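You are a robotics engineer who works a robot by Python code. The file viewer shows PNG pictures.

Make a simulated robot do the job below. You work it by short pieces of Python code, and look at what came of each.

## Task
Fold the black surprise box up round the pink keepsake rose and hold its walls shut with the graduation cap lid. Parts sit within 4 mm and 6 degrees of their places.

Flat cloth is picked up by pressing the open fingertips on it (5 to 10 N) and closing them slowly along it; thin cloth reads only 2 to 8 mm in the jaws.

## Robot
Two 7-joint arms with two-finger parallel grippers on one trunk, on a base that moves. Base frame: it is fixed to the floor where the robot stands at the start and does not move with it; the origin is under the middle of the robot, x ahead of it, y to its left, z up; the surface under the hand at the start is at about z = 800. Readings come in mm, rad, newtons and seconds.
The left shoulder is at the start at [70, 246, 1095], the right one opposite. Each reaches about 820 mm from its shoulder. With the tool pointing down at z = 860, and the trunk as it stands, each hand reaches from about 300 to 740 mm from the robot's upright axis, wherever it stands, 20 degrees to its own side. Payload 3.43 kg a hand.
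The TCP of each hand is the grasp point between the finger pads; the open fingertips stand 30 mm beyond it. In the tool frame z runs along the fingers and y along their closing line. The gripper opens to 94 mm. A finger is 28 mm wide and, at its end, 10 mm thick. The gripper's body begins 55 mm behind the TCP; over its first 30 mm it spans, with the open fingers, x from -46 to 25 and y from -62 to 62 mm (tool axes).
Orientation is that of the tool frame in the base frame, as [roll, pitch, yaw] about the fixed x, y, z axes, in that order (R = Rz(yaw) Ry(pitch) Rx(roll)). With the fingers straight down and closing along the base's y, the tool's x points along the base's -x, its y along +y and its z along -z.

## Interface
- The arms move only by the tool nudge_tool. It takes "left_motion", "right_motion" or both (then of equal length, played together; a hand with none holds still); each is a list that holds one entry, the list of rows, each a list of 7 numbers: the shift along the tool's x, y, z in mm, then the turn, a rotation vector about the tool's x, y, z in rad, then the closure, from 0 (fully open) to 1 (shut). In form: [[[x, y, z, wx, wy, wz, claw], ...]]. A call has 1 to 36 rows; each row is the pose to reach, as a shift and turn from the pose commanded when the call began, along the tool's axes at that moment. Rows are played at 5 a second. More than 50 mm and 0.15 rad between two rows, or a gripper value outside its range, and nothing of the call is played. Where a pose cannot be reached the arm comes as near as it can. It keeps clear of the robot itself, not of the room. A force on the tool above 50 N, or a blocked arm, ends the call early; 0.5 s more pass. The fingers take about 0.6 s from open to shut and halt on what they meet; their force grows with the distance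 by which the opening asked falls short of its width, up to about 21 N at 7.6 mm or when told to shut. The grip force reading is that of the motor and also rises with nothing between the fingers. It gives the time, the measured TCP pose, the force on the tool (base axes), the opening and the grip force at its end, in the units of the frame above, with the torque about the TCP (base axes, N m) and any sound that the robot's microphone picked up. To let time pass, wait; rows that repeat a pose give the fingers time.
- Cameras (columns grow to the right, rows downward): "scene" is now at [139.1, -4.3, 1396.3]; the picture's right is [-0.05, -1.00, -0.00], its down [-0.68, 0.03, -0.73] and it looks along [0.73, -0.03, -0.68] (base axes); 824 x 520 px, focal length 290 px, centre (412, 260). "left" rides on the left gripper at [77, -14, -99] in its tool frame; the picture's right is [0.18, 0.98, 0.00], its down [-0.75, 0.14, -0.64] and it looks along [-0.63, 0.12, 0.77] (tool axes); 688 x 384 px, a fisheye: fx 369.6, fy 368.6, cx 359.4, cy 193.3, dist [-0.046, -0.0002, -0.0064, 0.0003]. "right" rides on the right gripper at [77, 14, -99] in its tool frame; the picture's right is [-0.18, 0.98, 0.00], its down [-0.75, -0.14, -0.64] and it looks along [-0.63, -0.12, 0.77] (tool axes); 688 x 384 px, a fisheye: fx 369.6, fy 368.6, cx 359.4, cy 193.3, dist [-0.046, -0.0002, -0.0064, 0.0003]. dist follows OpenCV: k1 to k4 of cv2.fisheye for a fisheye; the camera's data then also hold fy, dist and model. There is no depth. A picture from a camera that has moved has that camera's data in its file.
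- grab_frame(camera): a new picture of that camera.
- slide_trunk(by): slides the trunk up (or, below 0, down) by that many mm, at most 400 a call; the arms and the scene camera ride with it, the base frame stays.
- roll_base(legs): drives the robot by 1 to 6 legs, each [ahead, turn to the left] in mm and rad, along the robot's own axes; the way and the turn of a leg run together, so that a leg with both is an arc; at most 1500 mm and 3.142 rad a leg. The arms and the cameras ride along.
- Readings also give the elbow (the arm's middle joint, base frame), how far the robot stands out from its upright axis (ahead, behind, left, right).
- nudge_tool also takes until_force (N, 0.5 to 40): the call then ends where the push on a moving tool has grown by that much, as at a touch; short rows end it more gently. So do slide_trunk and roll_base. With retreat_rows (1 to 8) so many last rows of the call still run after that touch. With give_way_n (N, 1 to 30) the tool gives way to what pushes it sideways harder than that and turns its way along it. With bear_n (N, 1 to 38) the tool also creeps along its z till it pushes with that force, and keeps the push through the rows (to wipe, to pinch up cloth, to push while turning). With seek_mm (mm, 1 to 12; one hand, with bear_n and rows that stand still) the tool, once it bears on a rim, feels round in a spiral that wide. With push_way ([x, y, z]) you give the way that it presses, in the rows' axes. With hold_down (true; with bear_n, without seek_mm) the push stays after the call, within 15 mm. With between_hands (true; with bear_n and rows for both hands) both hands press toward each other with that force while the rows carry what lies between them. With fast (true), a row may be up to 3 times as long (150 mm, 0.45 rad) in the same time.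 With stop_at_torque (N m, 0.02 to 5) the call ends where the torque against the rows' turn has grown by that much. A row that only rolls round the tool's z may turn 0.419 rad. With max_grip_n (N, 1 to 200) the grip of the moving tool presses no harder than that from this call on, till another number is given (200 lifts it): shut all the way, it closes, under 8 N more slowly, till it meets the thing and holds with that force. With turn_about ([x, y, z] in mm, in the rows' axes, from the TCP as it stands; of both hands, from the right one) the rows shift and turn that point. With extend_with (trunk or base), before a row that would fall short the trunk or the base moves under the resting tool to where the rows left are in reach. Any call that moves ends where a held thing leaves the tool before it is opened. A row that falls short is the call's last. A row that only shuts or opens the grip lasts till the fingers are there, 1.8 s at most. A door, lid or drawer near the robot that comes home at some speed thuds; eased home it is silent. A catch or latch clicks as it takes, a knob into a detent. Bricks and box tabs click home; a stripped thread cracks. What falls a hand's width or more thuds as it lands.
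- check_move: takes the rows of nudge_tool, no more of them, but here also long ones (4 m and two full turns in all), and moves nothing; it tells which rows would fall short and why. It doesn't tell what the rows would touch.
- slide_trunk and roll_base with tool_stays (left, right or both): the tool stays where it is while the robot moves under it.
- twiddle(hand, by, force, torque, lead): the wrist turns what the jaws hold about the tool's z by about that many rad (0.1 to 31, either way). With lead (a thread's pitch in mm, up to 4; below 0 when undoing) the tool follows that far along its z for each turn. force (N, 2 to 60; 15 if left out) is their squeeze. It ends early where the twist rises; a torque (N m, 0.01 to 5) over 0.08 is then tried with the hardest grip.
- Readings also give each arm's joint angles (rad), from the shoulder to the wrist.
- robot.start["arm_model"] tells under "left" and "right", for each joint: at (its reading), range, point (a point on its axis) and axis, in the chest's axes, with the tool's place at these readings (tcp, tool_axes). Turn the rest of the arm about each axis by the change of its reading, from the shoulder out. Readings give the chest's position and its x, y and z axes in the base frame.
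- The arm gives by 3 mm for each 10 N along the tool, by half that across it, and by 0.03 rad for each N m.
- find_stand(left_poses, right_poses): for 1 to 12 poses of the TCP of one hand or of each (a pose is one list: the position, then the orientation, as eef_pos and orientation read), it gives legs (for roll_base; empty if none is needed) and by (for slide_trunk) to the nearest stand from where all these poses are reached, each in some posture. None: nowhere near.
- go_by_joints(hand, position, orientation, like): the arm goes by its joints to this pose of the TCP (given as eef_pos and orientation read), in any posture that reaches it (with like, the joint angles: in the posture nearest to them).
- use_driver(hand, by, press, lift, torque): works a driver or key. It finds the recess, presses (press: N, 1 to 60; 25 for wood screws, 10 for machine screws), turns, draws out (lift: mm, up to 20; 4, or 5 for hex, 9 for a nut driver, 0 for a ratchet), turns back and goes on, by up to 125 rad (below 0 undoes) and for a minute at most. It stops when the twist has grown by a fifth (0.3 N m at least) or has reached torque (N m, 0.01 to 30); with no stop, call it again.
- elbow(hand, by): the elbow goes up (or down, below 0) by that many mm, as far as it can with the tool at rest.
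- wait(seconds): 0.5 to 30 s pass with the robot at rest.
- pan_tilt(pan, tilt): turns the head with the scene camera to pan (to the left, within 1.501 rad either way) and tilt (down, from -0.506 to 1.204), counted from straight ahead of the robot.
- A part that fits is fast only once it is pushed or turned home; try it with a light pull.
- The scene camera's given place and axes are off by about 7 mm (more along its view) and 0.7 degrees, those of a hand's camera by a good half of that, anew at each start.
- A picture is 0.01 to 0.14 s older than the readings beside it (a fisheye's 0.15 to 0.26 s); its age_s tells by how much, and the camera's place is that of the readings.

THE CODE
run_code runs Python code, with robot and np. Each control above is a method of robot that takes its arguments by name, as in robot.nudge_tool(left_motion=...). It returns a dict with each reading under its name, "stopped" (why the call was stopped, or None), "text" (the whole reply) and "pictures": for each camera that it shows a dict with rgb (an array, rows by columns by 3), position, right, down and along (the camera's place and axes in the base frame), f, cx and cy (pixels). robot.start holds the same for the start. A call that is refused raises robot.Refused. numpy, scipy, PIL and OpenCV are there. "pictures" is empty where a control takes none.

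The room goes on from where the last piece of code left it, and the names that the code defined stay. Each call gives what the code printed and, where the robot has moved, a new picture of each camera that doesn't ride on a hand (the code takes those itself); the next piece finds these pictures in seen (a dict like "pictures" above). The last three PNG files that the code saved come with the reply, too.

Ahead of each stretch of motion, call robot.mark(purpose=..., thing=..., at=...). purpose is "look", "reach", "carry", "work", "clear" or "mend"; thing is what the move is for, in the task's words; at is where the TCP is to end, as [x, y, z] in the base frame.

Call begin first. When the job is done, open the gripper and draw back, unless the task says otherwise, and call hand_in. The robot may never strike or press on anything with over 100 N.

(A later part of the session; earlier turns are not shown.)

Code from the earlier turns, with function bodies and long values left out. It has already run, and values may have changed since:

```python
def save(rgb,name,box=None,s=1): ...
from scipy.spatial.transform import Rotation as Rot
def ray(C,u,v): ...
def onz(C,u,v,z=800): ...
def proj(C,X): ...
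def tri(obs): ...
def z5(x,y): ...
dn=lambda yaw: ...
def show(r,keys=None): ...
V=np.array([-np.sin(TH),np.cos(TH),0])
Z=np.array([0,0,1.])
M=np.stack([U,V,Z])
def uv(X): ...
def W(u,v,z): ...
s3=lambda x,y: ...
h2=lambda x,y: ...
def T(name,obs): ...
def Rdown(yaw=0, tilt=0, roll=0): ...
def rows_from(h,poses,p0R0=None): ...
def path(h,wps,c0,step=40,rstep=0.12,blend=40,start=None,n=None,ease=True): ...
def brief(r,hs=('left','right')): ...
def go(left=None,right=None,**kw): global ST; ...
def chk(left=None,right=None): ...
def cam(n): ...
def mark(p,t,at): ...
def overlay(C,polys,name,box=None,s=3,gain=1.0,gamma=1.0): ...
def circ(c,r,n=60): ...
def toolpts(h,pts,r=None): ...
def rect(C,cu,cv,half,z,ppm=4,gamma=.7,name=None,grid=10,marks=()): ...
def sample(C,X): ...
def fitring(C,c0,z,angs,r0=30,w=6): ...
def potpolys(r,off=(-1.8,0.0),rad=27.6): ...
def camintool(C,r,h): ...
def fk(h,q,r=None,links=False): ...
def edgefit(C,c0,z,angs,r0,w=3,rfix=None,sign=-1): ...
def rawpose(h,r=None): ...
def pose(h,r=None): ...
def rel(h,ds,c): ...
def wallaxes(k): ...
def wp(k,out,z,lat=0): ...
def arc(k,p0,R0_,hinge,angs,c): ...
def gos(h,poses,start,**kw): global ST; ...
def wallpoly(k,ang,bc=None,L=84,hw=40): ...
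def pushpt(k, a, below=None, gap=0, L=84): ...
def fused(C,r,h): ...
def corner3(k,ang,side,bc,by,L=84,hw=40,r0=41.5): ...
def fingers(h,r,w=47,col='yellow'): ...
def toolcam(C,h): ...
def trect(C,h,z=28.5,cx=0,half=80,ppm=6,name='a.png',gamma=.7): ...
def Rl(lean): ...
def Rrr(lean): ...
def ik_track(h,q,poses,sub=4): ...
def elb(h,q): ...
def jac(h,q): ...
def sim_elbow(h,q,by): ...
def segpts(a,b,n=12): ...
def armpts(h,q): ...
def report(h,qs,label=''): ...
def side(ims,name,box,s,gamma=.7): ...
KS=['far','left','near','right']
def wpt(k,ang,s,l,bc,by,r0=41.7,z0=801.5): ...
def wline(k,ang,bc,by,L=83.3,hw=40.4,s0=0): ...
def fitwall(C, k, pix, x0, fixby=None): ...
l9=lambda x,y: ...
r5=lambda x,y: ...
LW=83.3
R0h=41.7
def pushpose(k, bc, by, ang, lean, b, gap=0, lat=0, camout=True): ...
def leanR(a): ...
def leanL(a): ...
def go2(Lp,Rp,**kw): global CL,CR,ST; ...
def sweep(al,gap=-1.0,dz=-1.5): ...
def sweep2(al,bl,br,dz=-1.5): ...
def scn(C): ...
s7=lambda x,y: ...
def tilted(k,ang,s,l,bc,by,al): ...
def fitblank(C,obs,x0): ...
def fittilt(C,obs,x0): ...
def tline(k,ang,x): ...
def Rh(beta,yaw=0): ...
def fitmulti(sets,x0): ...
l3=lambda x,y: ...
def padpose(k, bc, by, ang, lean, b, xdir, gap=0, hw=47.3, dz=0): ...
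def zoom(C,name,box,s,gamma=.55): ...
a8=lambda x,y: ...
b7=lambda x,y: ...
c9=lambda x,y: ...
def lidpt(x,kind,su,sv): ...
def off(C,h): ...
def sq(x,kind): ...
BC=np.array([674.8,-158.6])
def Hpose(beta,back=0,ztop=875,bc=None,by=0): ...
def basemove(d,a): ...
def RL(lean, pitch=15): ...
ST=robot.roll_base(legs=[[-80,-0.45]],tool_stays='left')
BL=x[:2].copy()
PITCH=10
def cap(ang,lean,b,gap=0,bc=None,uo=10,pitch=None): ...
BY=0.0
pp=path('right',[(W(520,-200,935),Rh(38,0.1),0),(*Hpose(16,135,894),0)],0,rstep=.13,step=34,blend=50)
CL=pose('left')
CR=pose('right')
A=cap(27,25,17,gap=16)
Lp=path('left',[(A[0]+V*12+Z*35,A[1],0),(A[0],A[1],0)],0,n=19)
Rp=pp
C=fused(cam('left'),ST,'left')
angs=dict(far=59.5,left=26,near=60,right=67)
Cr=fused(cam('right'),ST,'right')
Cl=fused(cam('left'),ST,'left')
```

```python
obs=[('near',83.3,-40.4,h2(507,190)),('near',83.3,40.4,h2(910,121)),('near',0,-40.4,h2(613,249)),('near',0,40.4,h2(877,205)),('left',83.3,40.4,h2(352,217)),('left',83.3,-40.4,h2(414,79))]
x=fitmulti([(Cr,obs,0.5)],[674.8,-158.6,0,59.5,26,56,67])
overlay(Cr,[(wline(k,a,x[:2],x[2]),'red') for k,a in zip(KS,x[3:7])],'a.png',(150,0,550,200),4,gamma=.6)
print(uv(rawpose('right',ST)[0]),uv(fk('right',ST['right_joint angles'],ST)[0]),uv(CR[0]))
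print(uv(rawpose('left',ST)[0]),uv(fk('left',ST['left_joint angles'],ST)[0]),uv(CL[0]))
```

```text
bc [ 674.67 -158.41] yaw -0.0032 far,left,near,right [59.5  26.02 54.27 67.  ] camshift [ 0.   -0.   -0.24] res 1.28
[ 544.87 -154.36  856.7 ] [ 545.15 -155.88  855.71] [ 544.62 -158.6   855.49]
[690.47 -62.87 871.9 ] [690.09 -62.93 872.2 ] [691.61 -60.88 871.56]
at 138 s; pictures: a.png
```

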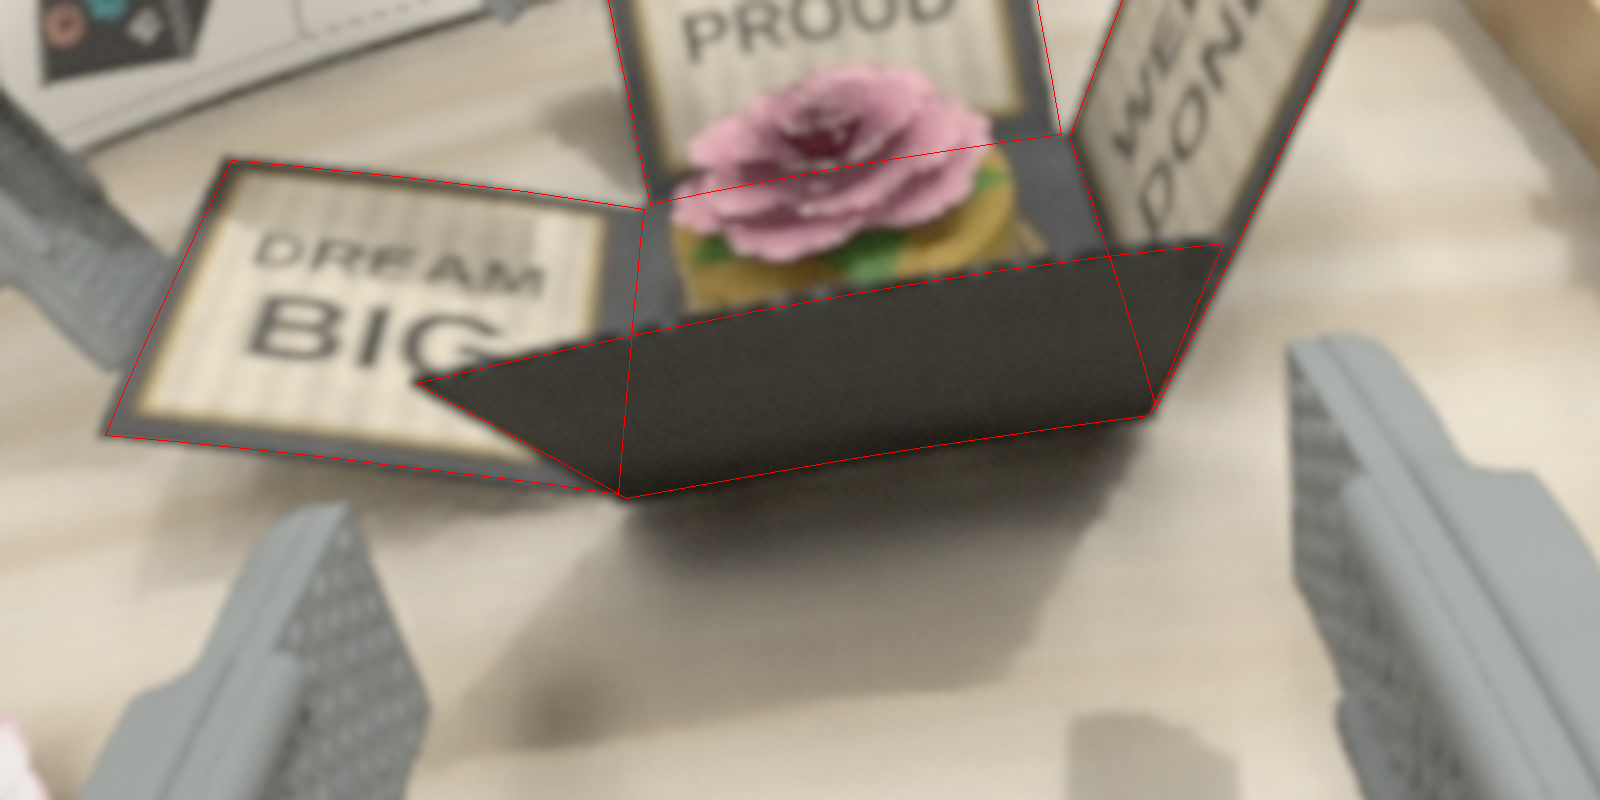

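```python
BC=np.array([674.7,-158.4])
CR=pose('right'); CL=pose('left')
Rpin=Hpose(16,97,892,by=0.0)
Rp=path('right',[(Rpin[0],Rpin[1],0)],0,step=12)
Rp+=[(Rpin[0],Rpin[1],c) for c in (0.08,0.16,0.25,0.25)]
mark('reach','surprise box near wall',Rpin[0])
gos('right',Rp,CR,max_grip_n=10); CR=Rpin
Cr=fused(cam('right'),ST,'right')
angs['near']=54.3
overlay(Cr,[(wline(k,angs[k],BC,0.0),'red') for k in KS],'a.png',None,2,gamma=.7)
```

```text
t 141.4 stopped None
  right uv [ 581.72 -160.48  853.52] ori [-3.127, -1.291, -0.247] F [ 0.06 -0.7  -0.5 ] M [0.0, -0.03, 0.03] w 82.2 g 10.1 elbow [ 488.72 -417.13 1102.7 ] q [1.672, -0.208, 0.965, 1.939, -2.04, -2.171, -0.082]
  right joints allow a turn about the tool's z of: [3.84, -1.222]
at 141 s; pictures: scene, a.png
```

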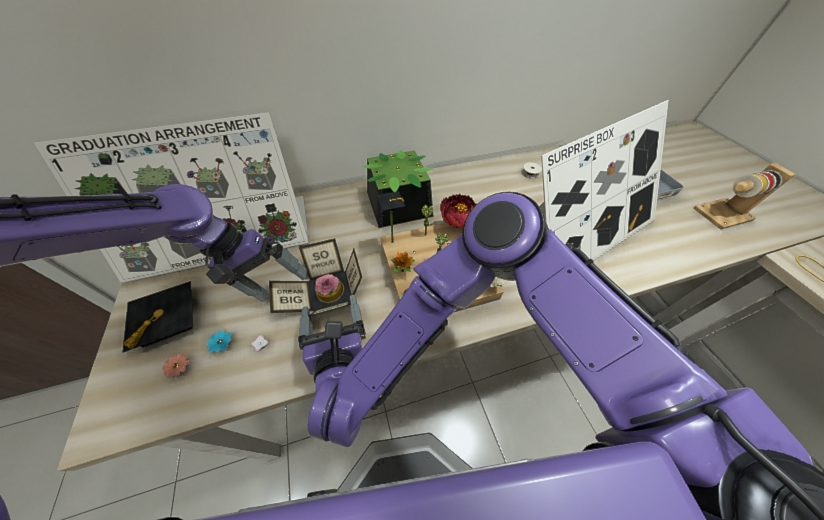

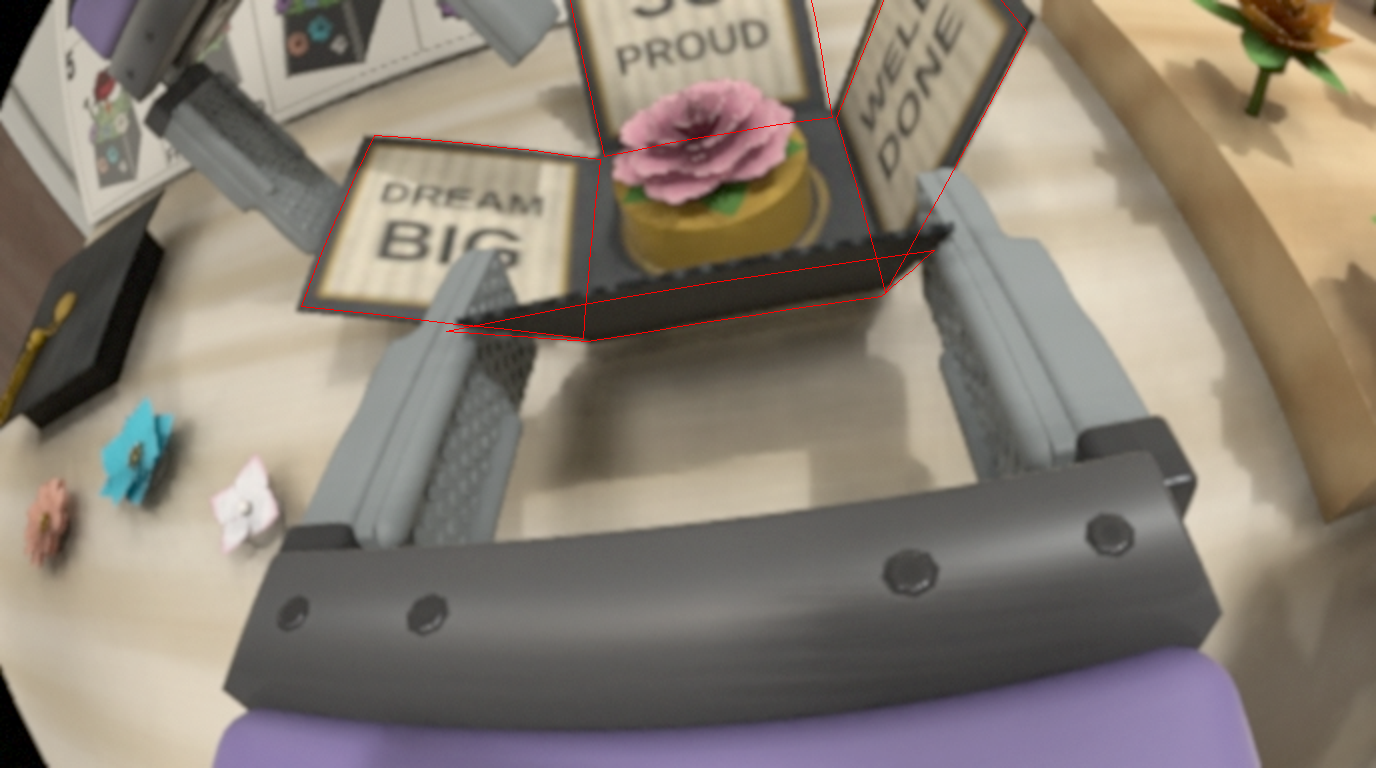

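```python
Cl=fused(cam('left'),ST,'left')
zoom(Cr,'a.png',(140,40,540,200),4,gamma=.5)
overlay(Cl,[(wline(k,angs[k],BL,0.0),'red') for k in KS],'b.png',None,2,gamma=.7)
```

```text
at 141 s; pictures: a.png, b.png
```

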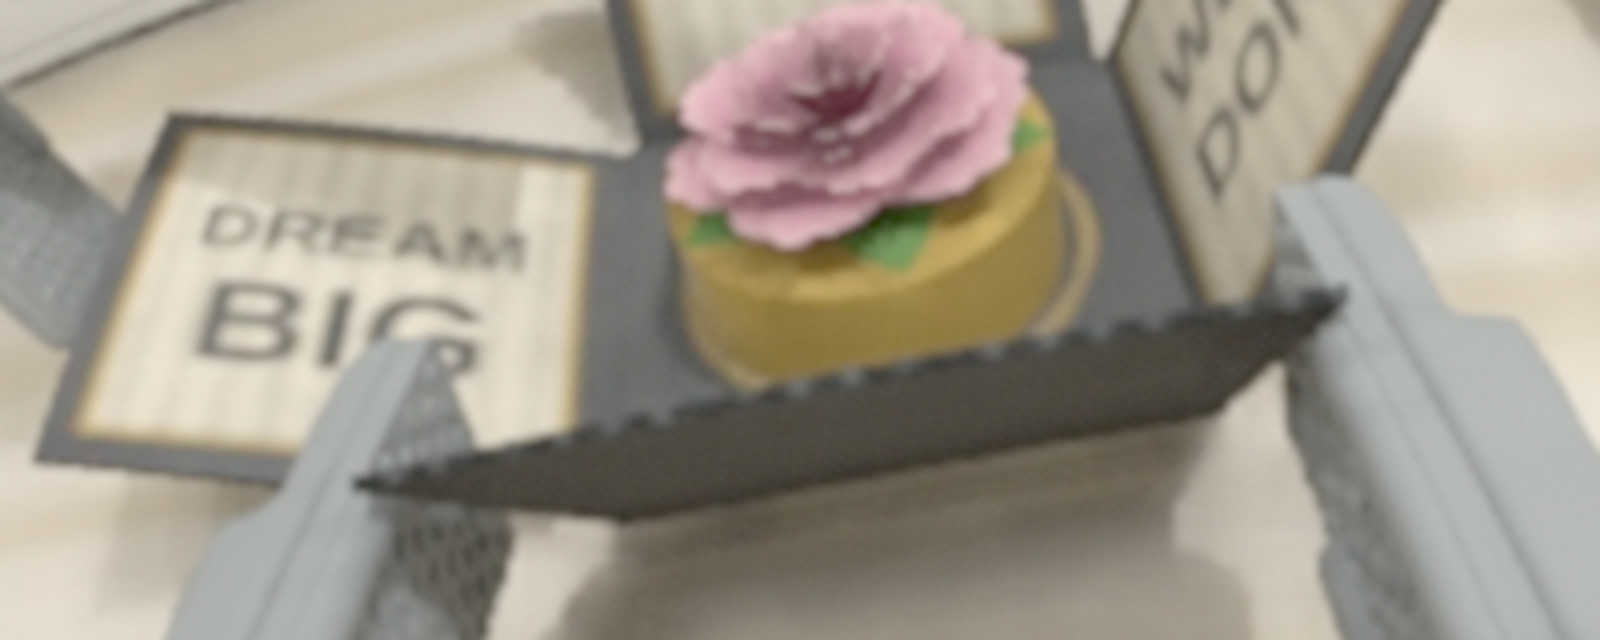

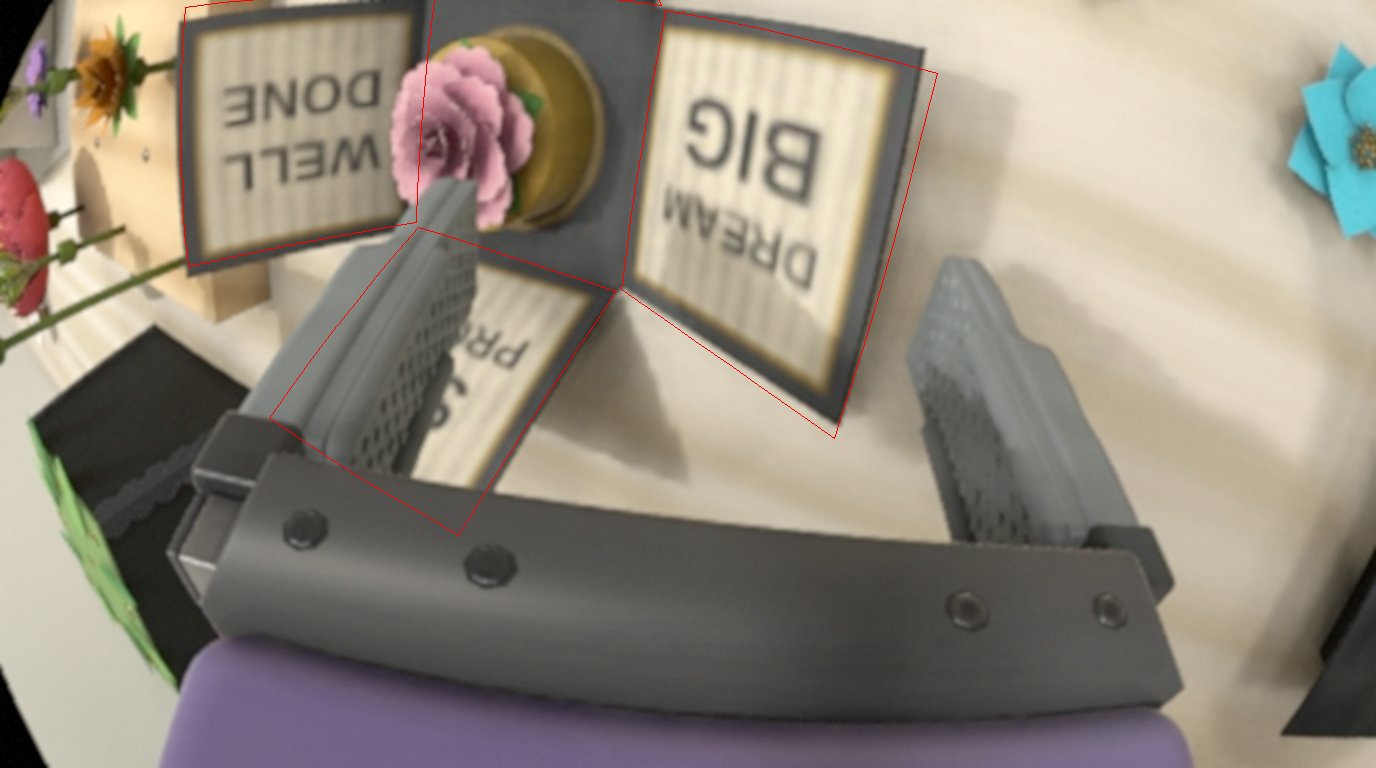

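```python
z4=lambda x,y,b=(140,40),s=4:(b[0]+(x+.5)/s-.5,b[1]+(y+.5)/s-.5)
obs=[('near',83.3,-40.4,z4(354,486)),('near',83.3,40.4,z4(1347,291)),('near',0,-40.4,z4(625,520)),('near',0,40.4,z4(1222,411)),('left',83.3,40.4,z4(36,459)),('left',83.3,-40.4,z4(170,113)),('right',83.3,-40.4,h2(1033,17))]
xr=fitmulti([(Cr,obs,0.5)],[674.8,-158.6,0,59.5,26,56,67])
obl=[('left',83.3,40.4,h2(926,48)),('left',83.3,-40.4,h2(838,424)),('right',83.3,-40.4,h2(181,13)),('right',83.3,40.4,h2(189,277)),('left',0,-40.4,h2(621,289))]
xl=fitmulti([(Cl,obl,0.5)],[674.8,-158.6,0,59.5,26,56,67])
print(uv(rawpose('right',ST)[0]),uv(fk('right',ST['right_joint angles'],ST)[0]),uv(CR[0]))
Q=pose('right')[1]; print(uv(Q.apply([0,1,0])*100),uv(Q.apply([0,0,1])*100))
print(R0h,LW,PITCH,BY)
```

```text
bc [ 674.61 -158.87] yaw 0.0371 far,left,near,right [59.5  26.88 54.93 66.68] camshift [ 0.    0.   -1.96] res 2.35
bc [ 676.21 -157.65] yaw 0.0335 far,left,near,right [59.5  26.46 56.   69.29] camshift [-0.   -0.   -0.41] res 2.41
[ 581.34 -161.23  854.  ] [ 582.03 -159.88  853.12] [ 582.52 -158.4   853.49]
[  -0.01 -100.     -0.4 ] [ 96.12   0.1  -27.57]
41.7 83.3 10 0.0
at 141 s; pictures: none, as the robot has not moved
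```

```python
BC=np.array([674.6,-158.9]); BL=np.array([676.2,-157.4]); YW=0.035
def yawed(P,c,y=None):
    y=YW if y is None else y
    Rz=Rot.from_euler('z',y); o=W(*c,0)
    return (o+Rz.apply(P[0]-o),Rz*P[1])+tuple(P[2:])
CL=pose('left')
seq=[(27,25,17,8),(27,25,17,1),(32,25,17,0),(39,25,17,0),(47,25,17,0),(55,25,17,0),(63,25,17,0),(71,25,16,0),(79,25,15,0),(87,25,14,0),(94,24,12.5,0),(101,21,11,0),(107,18,10,0),(111,15,9,0),(112.5,13,9,0)]
Lp=[yawed(cap(a,l,b,g),BL)+(0,) for a,l,b,g in seq]
for p in Lp: print(np.round(uv(p[0]),1))
chk(left=Lp)
```

```text
[688.3 -69.2 871.6]
[688.6 -76.2 871.6]
[688.7 -80.7 877.9]
[688.9 -86.6 886.2]
[689.2 -94.4 894.8]
[ 689.5 -103.4  902.2]
[ 689.9 -113.3  908.3]
[ 690.2 -122.   913.2]
[ 690.5 -130.8  916.7]
[ 690.8 -140.2  918.9]
[ 691.1 -149.6  919.9]
[ 691.5 -161.   918.7]
[ 691.9 -171.   916.1]
[ 692.2 -178.5  913.5]
[ 692.3 -181.8  911.5]
every row is in reach
at 141 s; pictures: scene
```

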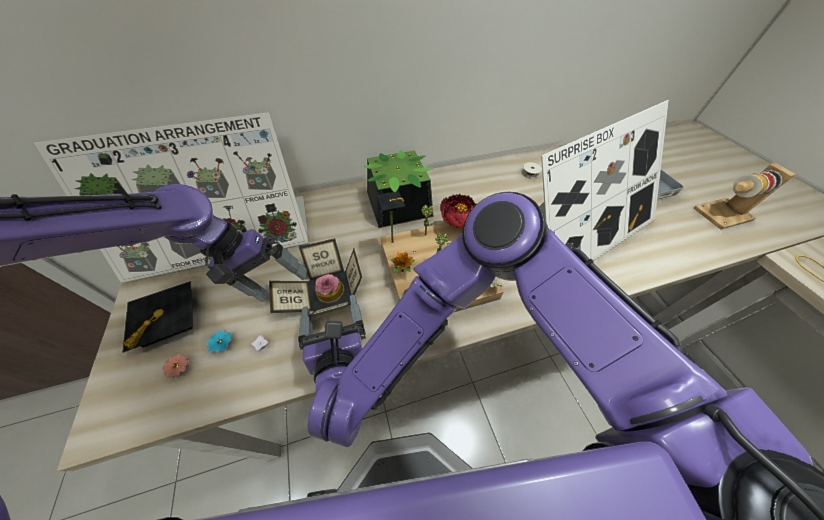

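```python
mark('work','surprise box left wall',Lp[-1][0])
gos('left',Lp,CL,until_force=6); CL=Lp[-1][:2] if ST['stopped'] is None else pose('left')
brief(ST,['right'])
Cr=fused(cam('right'),ST,'right'); Cl=fused(cam('left'),ST,'left')
angs=dict(far=59.5,left=112.5,near=55,right=67.5)
overlay(Cr,[(wline(k,angs[k],BC,YW),'red') for k in KS],'a.png',None,2,gamma=.7)
overlay(Cl,[(wline(k,angs[k],BL,YW),'red') for k in KS],'b.png',None,2,gamma=.7)
```

```text
t 147.5 stopped None
  left uv [ 693.11 -179.95  910.4 ] ori [-2.908, -0.171, 2.904] F [ 0.54  0.33 -0.1 ] M [-0.01, 0.0, 0.01] w 94.0 g 0.1 elbow [ 505.8    52.71 1262.1 ] q [2.313, 0.264, 0.524, 1.595, -0.03, -1.115, 0.899]
  left joints allow a turn about the tool's z of: [5.236, -2.618]
t 147.5 stopped None
  right uv [ 582.15 -161.04  853.59] ori [-3.127, -1.29, -0.247] F [-0.25 -0.26 -0.3 ] M [0.01, 0.02, -0.02] w 82.2 g 9.8 elbow [ 485.67 -418.57 1104.2 ] q [1.674, -0.206, 0.969, 1.941, -2.039, -2.171, -0.084]
  left joints allow a turn about the tool's z of: [5.236, -2.618]
at 147 s; pictures: scene, a.png, b.png
```

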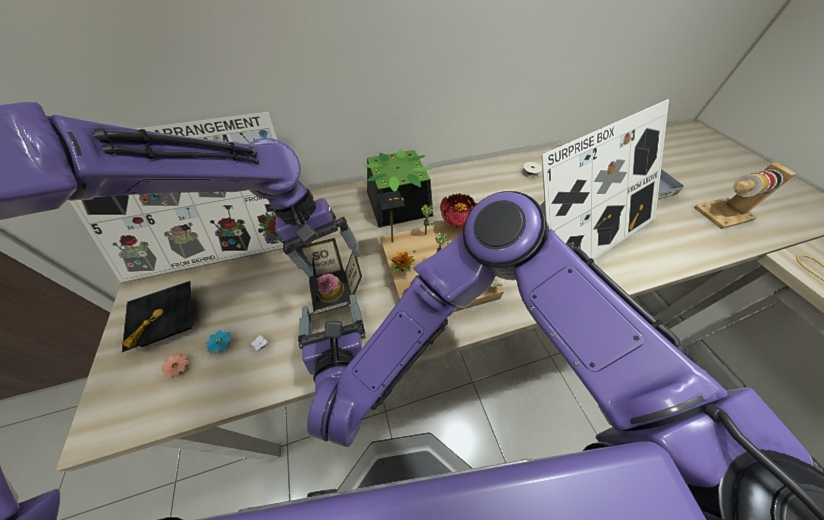

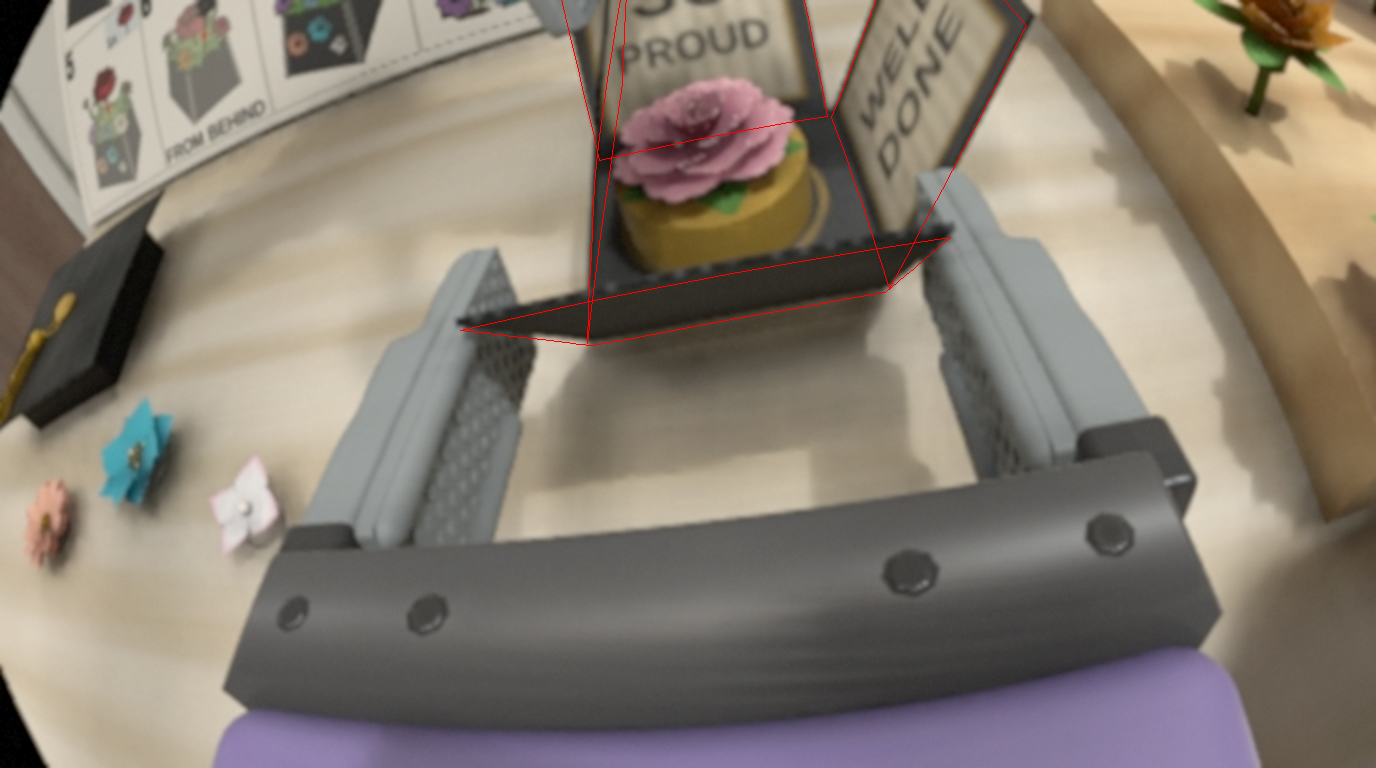

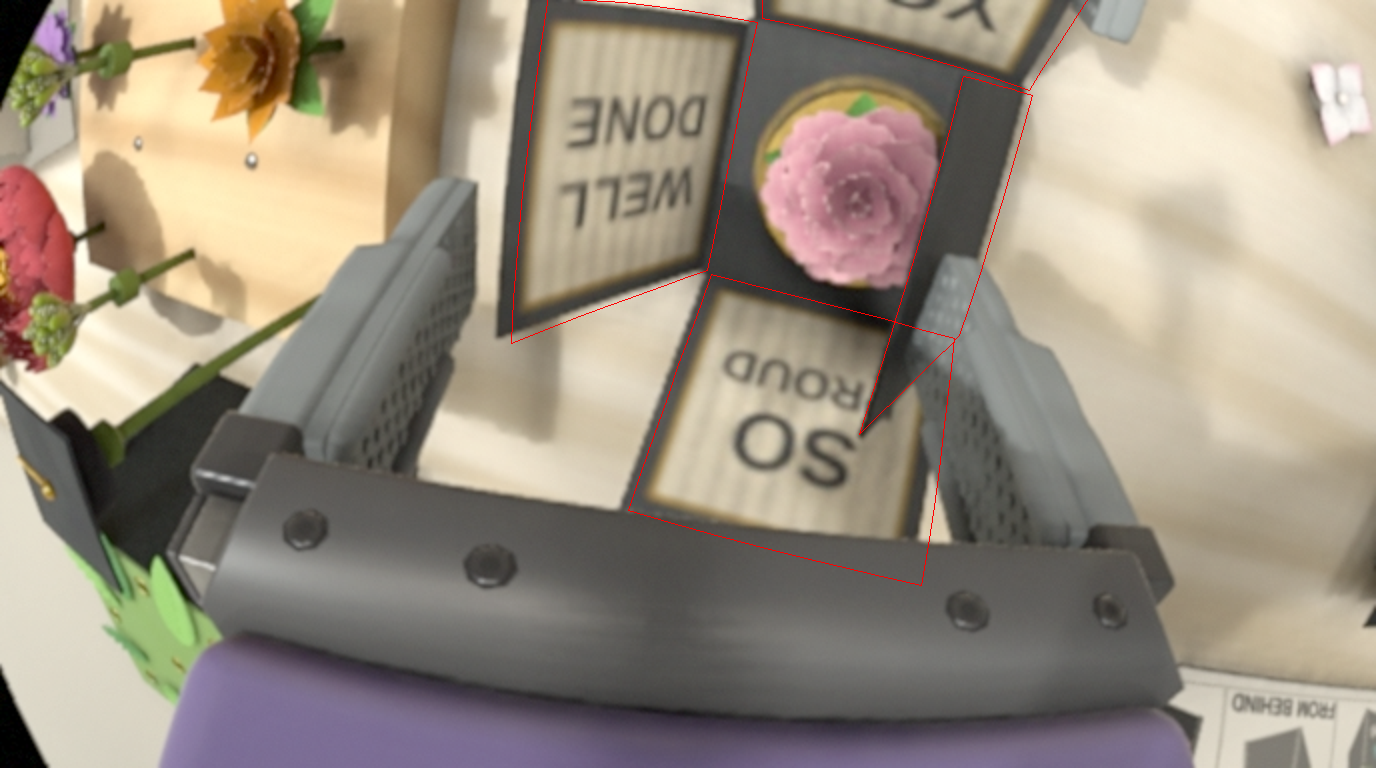

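```python
obl=[('left',83.3,40.4,h2(962,77)),('left',83.3,-40.4,h2(860,436)),('right',83.3,40.4,h2(498,336)),('right',0,40.4,h2(704,268)),('right',0,-40.4,h2(755,20)),('left',0,40.4,h2(1025,92))]
xl=fitmulti([(Cl,obl,0.5)],[676.2,-157.6,0.035,59.5,112,56,67])
p,Q=pose('left')
def tips(P,w=94):
    return [uv(P[0]+P[1].apply([x,s*w/2,30])) for s in (1,-1) for x in (-14,14)]
print(np.round(tips((p,Q)),1))
print('right wall top',uv(wpt('right',xl[6],83.3,-40.4,xl[:2],xl[2])[0]),uv(wpt('right',xl[6],83.3,40.4,xl[:2],xl[2])[0]))
print('left wall top',uv(wpt('left',xl[4],83.3,-40.4,xl[:2],xl[2])[0]),uv(wpt('left',xl[4],83.3,40.4,xl[:2],xl[2])[0]))
for l in (13,9,6,3,0):
    P=yawed(cap(113.5,l,9),BL); print(l,np.round(tips(P),1).tolist())
```

```text
bc [ 676.32 -158.73] yaw 0.0363 far,left,near,right [ 59.5  111.44  56.    65.22] camshift [-0.   -0.    0.35] res 1.43
[[ 700.3 -141.2  868.5]
 [ 672.7 -141.1  873.3]
 [ 703.5 -232.7  890. ]
 [ 675.9 -232.5  894.8]]
right wall top [ 638.73 -236.75  877.13] [ 719.48 -233.82  877.13]
left wall top [ 716.29 -146.01  879.04] [ 635.54 -148.94  879.04]
13 [[699.5, -144.2, 869.3], [671.9, -144.0, 874.0], [702.7, -235.7, 890.4], [675.1, -235.6, 895.2]]
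9 [[699.5, -144.2, 869.3], [672.0, -144.4, 874.1], [702.8, -236.9, 884.0], [675.2, -237.1, 888.8]]
6 [[699.5, -144.2, 869.2], [672.0, -144.6, 874.1], [702.8, -237.6, 879.1], [675.2, -238.0, 883.9]]
3 [[699.5, -144.2, 869.2], [672.0, -144.9, 874.1], [702.8, -238.0, 874.2], [675.3, -238.7, 879.0]]
0 [[699.5, -144.2, 869.2], [672.0, -145.1, 874.1], [702.8, -238.1, 869.2], [675.3, -239.1, 874.1]]
at 147 s; pictures: none, as the robot has not moved
```

```python
BL=np.array([676.3,-158.4]); CL=pose('left')
Lp=[yawed(cap(a,l,b),BL)+(0,) for a,l,b in [(113,11,8.5),(114,7.5,8.3),(114,3.5,8.3),(114,0.5,8.5)]]
Lhold=yawed((W(BL[0]+15,BL[1],896),RL(0,10)),BL)
P2=Lp[-1]
for t,c in ((0.08,0),(0.22,0),(0.42,0),(0.62,0),(0.8,0.0),(0.93,0.03),(1,0.05),(1,0.05)):
    Lp.append((P2[0]*(1-t)+Lhold[0]*t,Lhold[1],c))
for P in Lp: print(np.round(uv(P[0]),1),np.round(tips(P),1).tolist())
mark('work','surprise box side walls',Lhold[0])
gos('left',Lp,CL,until_force=5); CL=Lp[-1][:2] if ST['stopped'] is None else pose('left')
brief(ST,['right'])
Cr=fused(cam('right'),ST,'right'); Cl=fused(cam('left'),ST,'left')
angs=dict(far=59.5,left=88.5,near=55.5,right=88.5)
overlay(Cr,[(wline(k,angs[k],BC,YW),'red') for k in KS],'a.png',None,2,gamma=.7)
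overlay(Cl,[(wline(k,angs[k],BL,YW),'red') for k in KS],'b.png',None,2,gamma=.7)
```

```text
[ 692.5 -185.1  910.3] [[699.6, -144.8, 870.0], [672.0, -144.8, 874.8], [702.9, -237.0, 887.9], [675.3, -237.0, 892.7]]
[ 692.6 -188.7  907.5] [[699.7, -146.0, 869.6], [672.1, -146.4, 874.5], [702.9, -239.2, 881.9], [675.4, -239.5, 886.7]]
[ 692.7 -191.3  904.4] [[699.7, -146.0, 869.6], [672.1, -146.7, 874.5], [703.0, -239.8, 875.4], [675.4, -240.5, 880.2]]
[ 692.7 -192.9  901.8] [[699.7, -146.0, 869.4], [672.1, -146.9, 874.3], [703.0, -239.9, 870.2], [675.4, -240.8, 875.1]]
[ 692.6 -190.1  901.3] [[699.5, -142.9, 869.4], [672.0, -143.8, 874.2], [702.8, -236.8, 869.4], [675.3, -237.8, 874.2]]
[ 692.4 -185.2  900.5] [[699.3, -138.0, 868.6], [671.8, -138.9, 873.4], [702.6, -231.9, 868.6], [675.1, -232.9, 873.4]]
[ 692.1 -178.2  899.4] [[699.1, -130.9, 867.4], [671.5, -131.9, 872.3], [702.3, -224.9, 867.4], [674.8, -225.9, 872.3]]
[ 691.8 -171.2  898.2] [[698.8, -123.9, 866.2], [671.2, -124.9, 871.1], [702.1, -217.9, 866.2], [674.5, -218.8, 871.1]]
[ 691.6 -164.9  897.2] [[698.5, -117.6, 865.2], [670.9, -118.6, 870.0], [701.8, -211.6, 865.2], [674.2, -212.5, 870.0]]
[ 691.4 -160.3  896.4] [[698.3, -113.1, 864.4], [670.8, -114.0, 869.3], [701.6, -207.0, 864.4], [674.1, -208.0, 869.3]]
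[ 691.3 -157.9  896. ] [[698.2, -110.6, 864.0], [670.7, -111.6, 868.9], [701.5, -204.5, 864.0], [674.0, -205.5, 868.9]]
[ 691.3 -157.9  896. ] [[698.2, -110.6, 864.0], [670.7, -111.6, 868.9], [701.5, -204.5, 864.0], [674.0, -205.5, 868.9]]
t 150.9 stopped None
  left uv [ 690.45 -158.26  895.76] ori [-3.141, -0.172, 2.944] F [-0.39 -0.5   0.3 ] M [-0.03, 0.0, 0.02] w 89.2 g 0.1 elbow [ 502.27   17.34 1267.5 ] q [2.327, 0.119, 0.44, 1.562, -0.037, -1.216, 1.011]
  left joints allow a turn about the tool's z of: [5.411, -2.094]
t 150.9 stopped None
  right uv [ 582.4  -160.87  854.02] ori [-3.128, -1.292, -0.245] F [-0.45 -0.72 -0.4 ] M [-0.04, 0.02, -0.04] w 82.2 g 9.9 elbow [ 485.67 -418.57 1104.2 ] q [1.676, -0.206, 0.969, 1.941, -2.039, -2.171, -0.086]
  left joints allow a turn about the tool's z of: [5.411, -2.094]
at 151 s; pictures: scene, a.png, b.png
```

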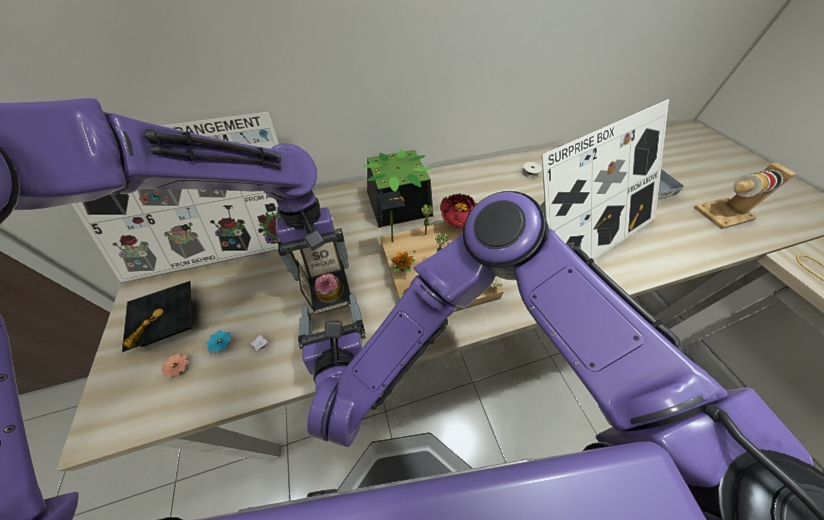

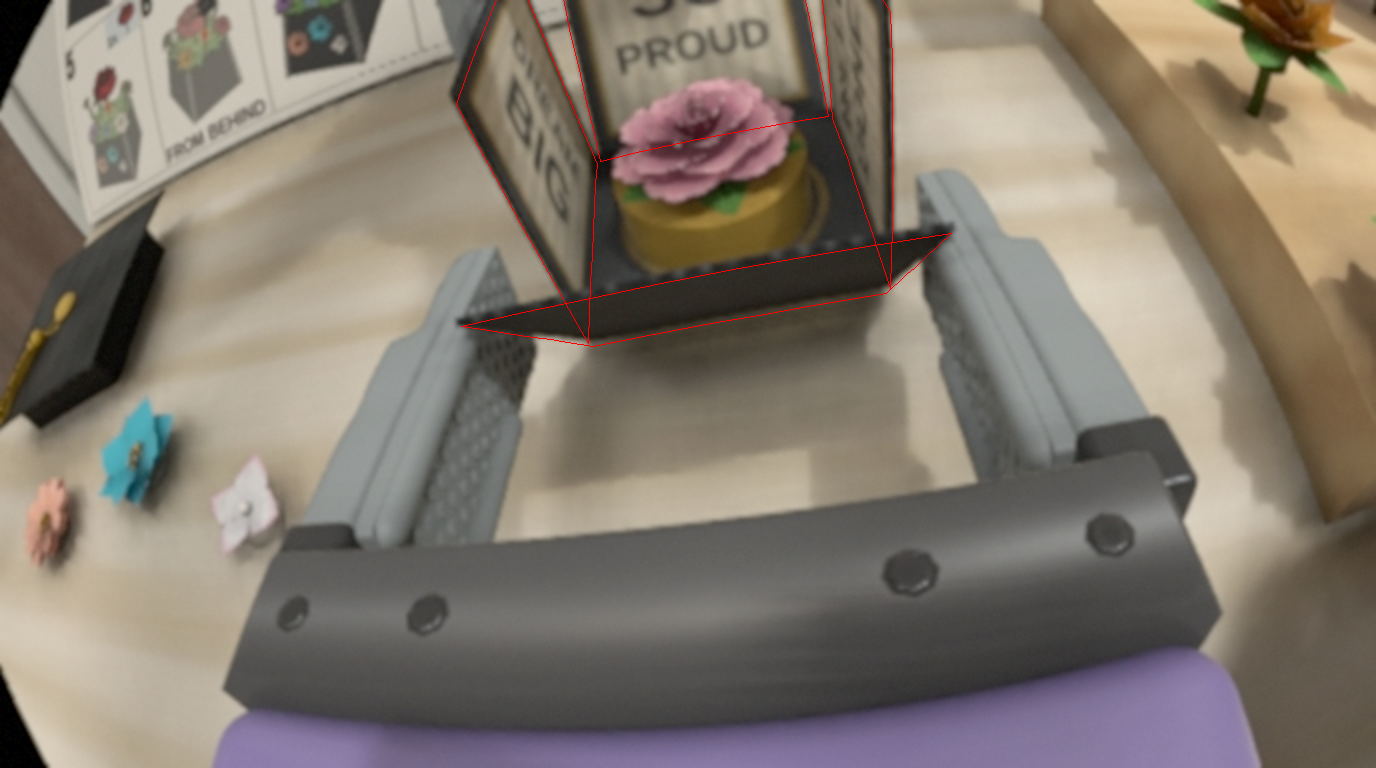

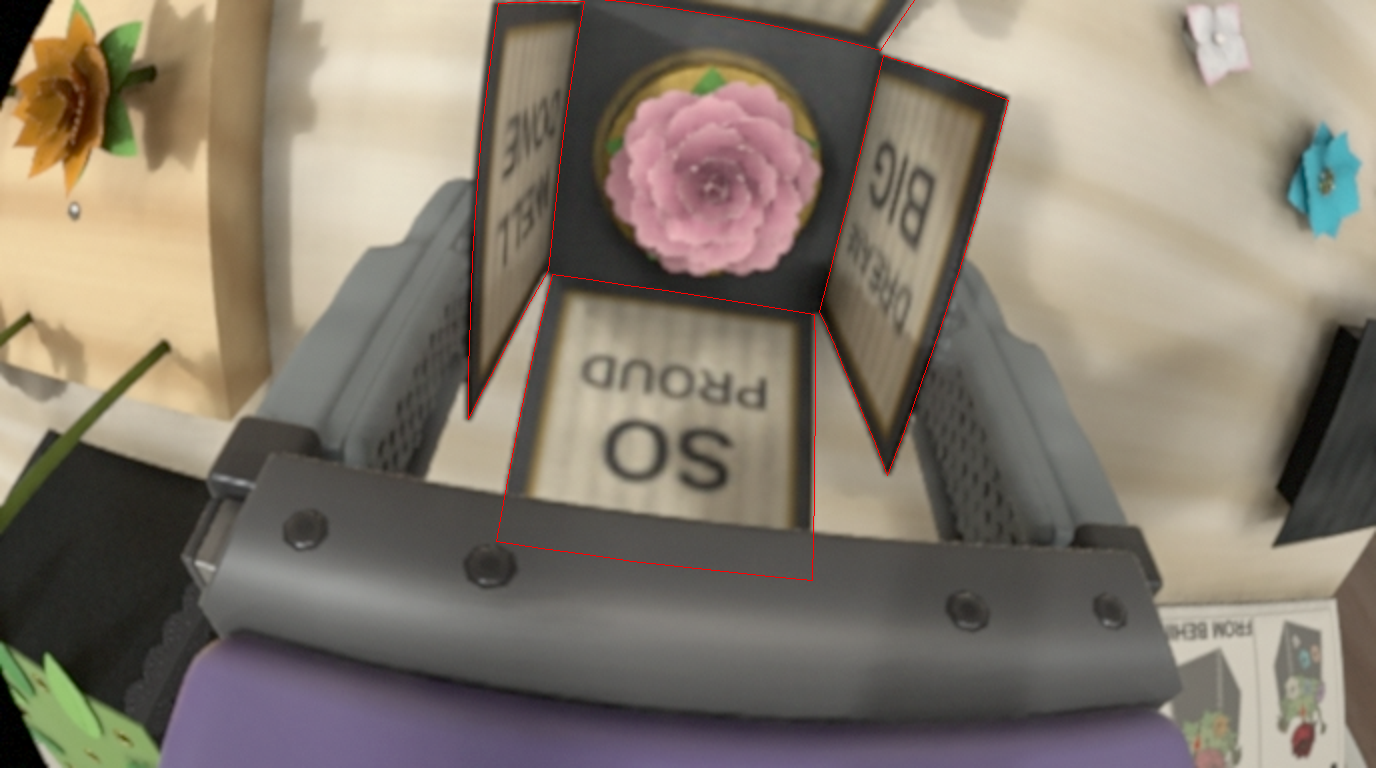

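```python
BC=np.array([674.6,-158.5]); CR=pose('right')
Rp=[(CR[0],CR[1],0.0)]
for b,bk,zt in [(15.3,94,890),(14,87,885),(13,78,880),(12,68,876.5),(12,59,874.5),(12,54,874)]:
    Rp.append(Hpose(b,bk,zt,BC,YW)+(0,))
for P in Rp: print(np.round(uv(P[0]),1), np.round(uv(P[0]+P[1].apply([-46,0,-55]))[2],1))
chk(right=Rp)
qs=ik_track('right',ST['right_joint angles'],Rp+[Hpose(12,b,875,BC,YW)+(0,) for b in (40,20,-3)]); report('right',qs)
```

```text
[ 582.4 -160.9  854. ] 824.9
[ 585.9 -161.6  852.1] 822.2
[ 593.8 -161.3  848.2] 816.8
[ 603.4 -161.   844. ] 811.6
[ 614.  -160.6  841.4] 807.8
[ 623.  -160.3  839.4] 805.8
[ 628.  -160.1  838.9] 805.3
every row is in reach
 {'scard': 264, 'pick': 222, 'gcard': 240, 'planter': 293, 'orange': 119} margin 0.15 j 2 end elbow [ 486. -407. 1112.] q [ 1.72 -0.25  0.83  1.65 -2.3  -1.74 -0.26] maxstep 0.1
at 151 s; pictures: scene
```

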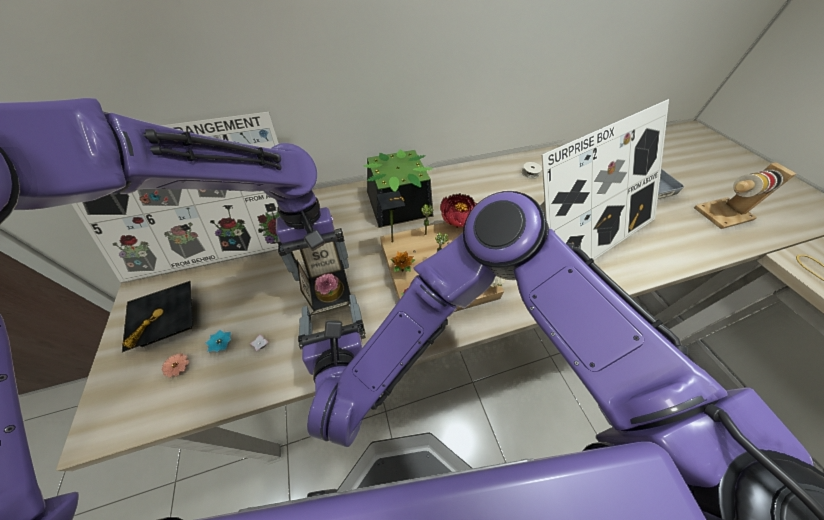

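```python
mark('reach','surprise box side walls',Rp[-1][0])
gos('right',Rp,CR,until_force=4); CR=Rp[-1][:2] if ST['stopped'] is None else pose('right')
brief(ST,['left'])
Cr=fused(cam('right'),ST,'right'); Cl=fused(cam('left'),ST,'left')
overlay(Cr,[(wline(k,angs[k],BC,YW),'red') for k in KS],'a.png',None,2,gamma=.7)
overlay(Cl,[(wline(k,angs[k],BL,YW),'red') for k in KS],'b.png',None,2,gamma=.7)
```

```text
t 153.8 stopped None
  right uv [ 627.9  -160.5   838.43] ori [3.116, -1.362, -0.175] F [0.39 0.5  0.  ] M [0.0, -0.01, -0.03] w 94.0 g 0.1 elbow [ 485.64 -413.23 1102.4 ] q [1.698, -0.237, 0.869, 1.812, -2.204, -1.984, -0.147]
  right joints allow a turn about the tool's z of: [3.665, -0.698]
t 153.8 stopped None
  left uv [ 690.33 -158.    896.12] ori [-3.141, -0.172, 2.944] F [ 0.35 -1.05 -0.2 ] M [0.03, 0.01, -0.03] w 89.2 g 0.1 elbow [ 503.69   16.55 1265.9 ] q [2.332, 0.119, 0.442, 1.562, -0.035, -1.223, 1.012]
  right joints allow a turn about the tool's z of: [3.665, -0.698]
at 154 s; pictures: scene, a.png, b.png
```

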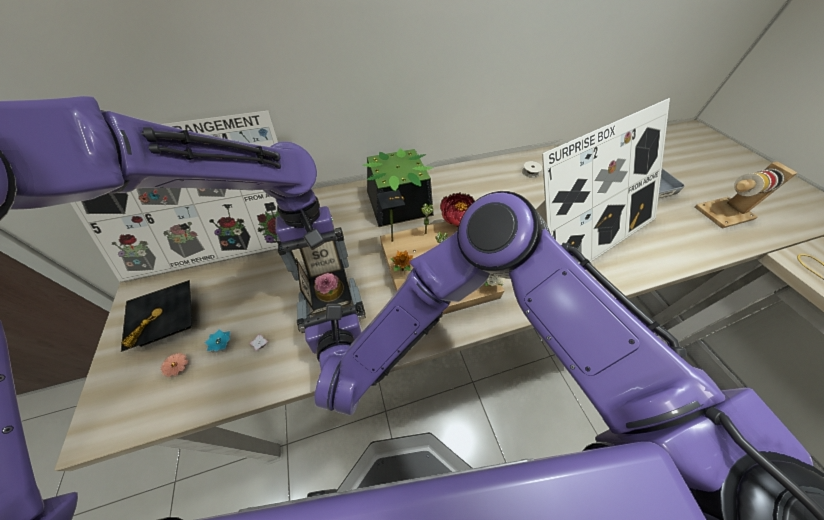

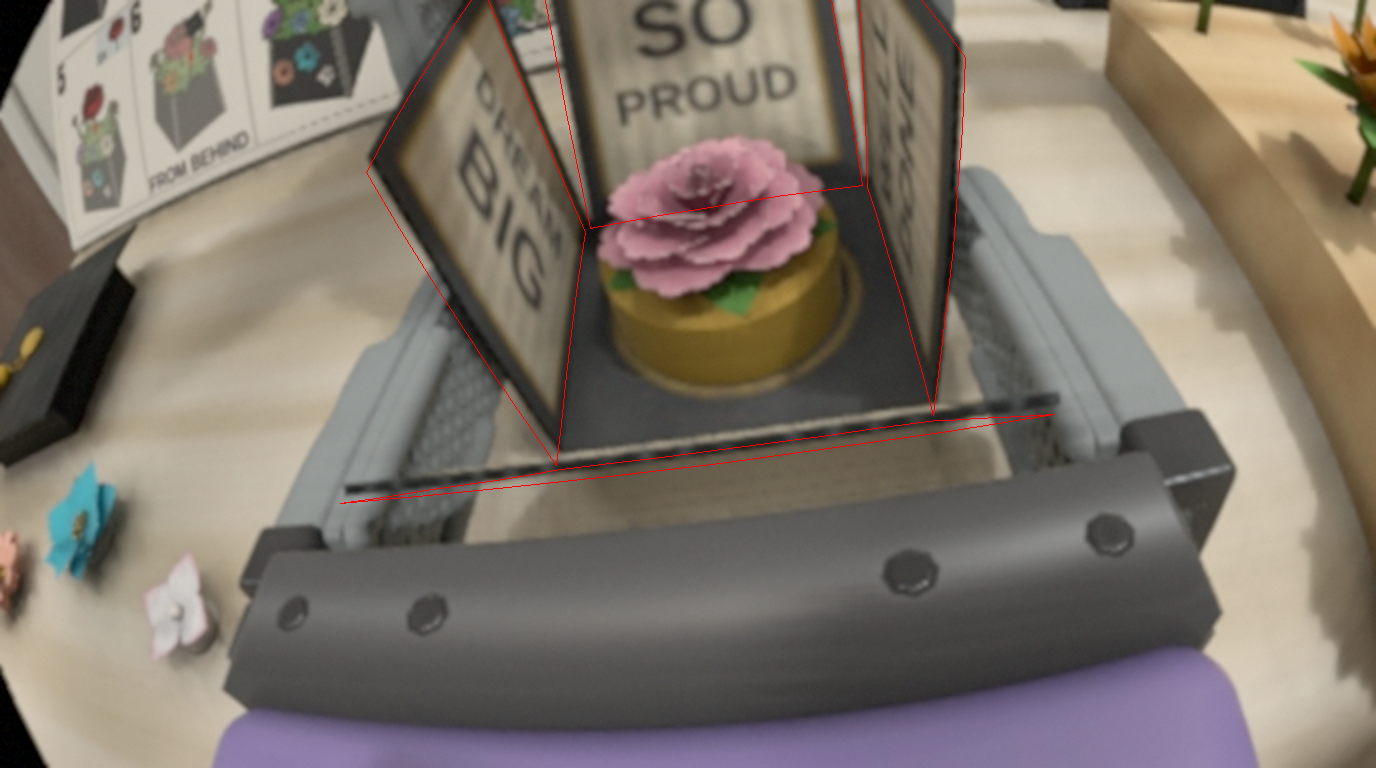

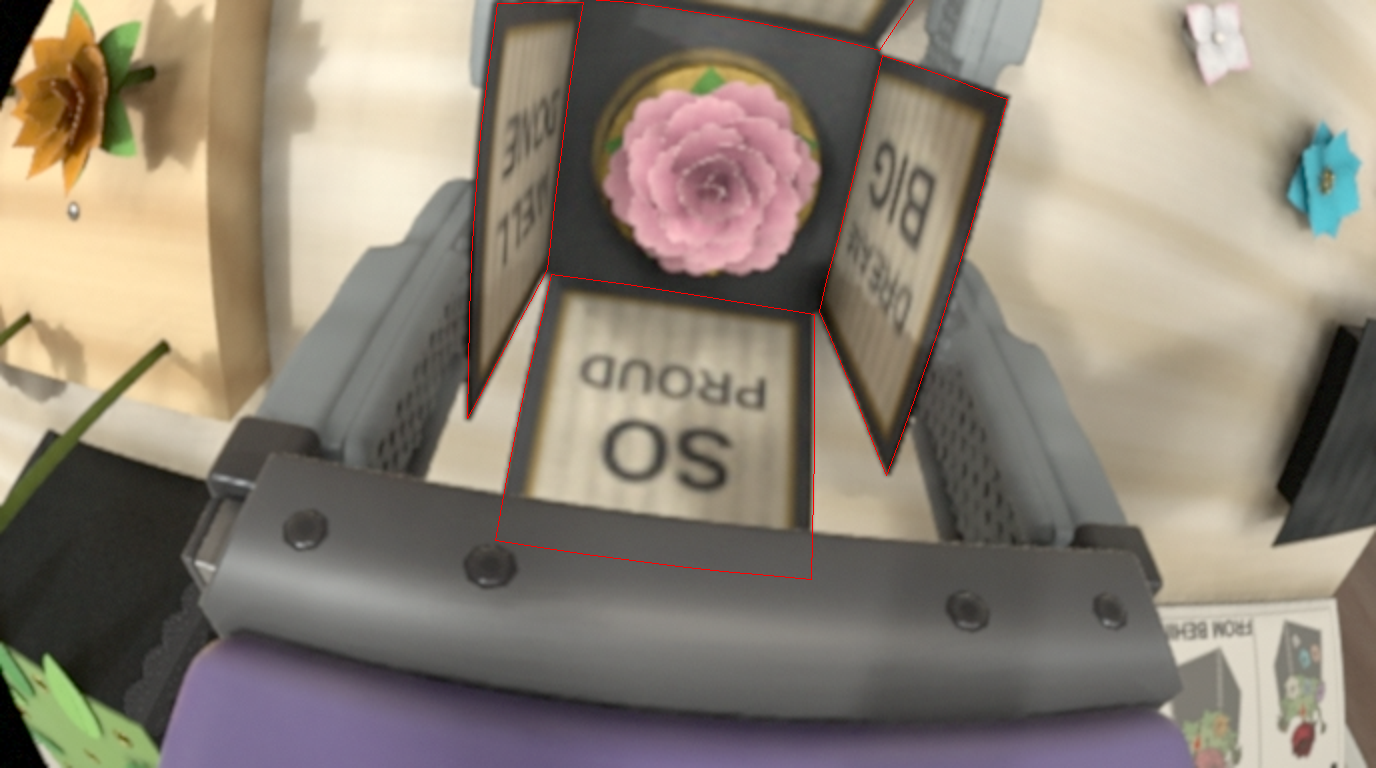

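```python
obs=[('near',83.3,-40.4,h2(345,490)),('near',83.3,40.4,h2(1059,399)),('left',83.3,40.4,h2(371,157)),('right',83.3,-40.4,h2(959,43)),('left',0,40.4,h2(557,453)),('right',0,-40.4,h2(932,402)),('far',0,40.4,h2(592,226))]
xr=fitmulti([(Cr,obs,2)],[674.8,-158.6,0.03,59.5,88.5,56,88.5])
p,Q=pose('right')
D=dict(Cr); sh=M.T@xr[7:10]
def intool(X): return Q.inv().apply(np.atleast_2d(X)-(p+sh))
for k,a in zip(KS,xr[3:7]):
    print(k,np.round(intool(wpt(k,a,[83.3,83.3,0,0],[40.4,-40.4,40.4,-40.4],xr[:2],xr[2])),1).tolist())
print(uv(Q.apply([0,1,0])*100),uv(Q.apply([0,0,1])*100))
```

```text
bc [ 676.78 -158.98] yaw 0.038 far,left,near,right [59.5  88.61 54.86 89.03] camshift [-0.   -0.   -1.11] res 2.47
far [[63.0, -40.5, 122.2], [62.7, 40.3, 122.7], [-16.0, -40.7, 95.9], [-16.3, 40.1, 96.3]]
left [[48.4, -43.2, -1.8], [65.2, -43.5, 77.2], [-33.1, -41.6, 15.5], [-16.2, -42.0, 94.6]]
near [[22.9, 41.1, -46.4], [23.3, -39.7, -46.8], [-33.7, 40.5, 14.7], [-33.4, -40.3, 14.3]]
right [[64.8, 43.3, 77.7], [48.0, 43.7, -1.3], [-16.6, 41.4, 95.0], [-33.5, 41.8, 16.0]]
[  3.36 -99.94   0.57] [ 97.75   3.16 -20.84]
at 154 s; pictures: none, as the robot has not moved
```

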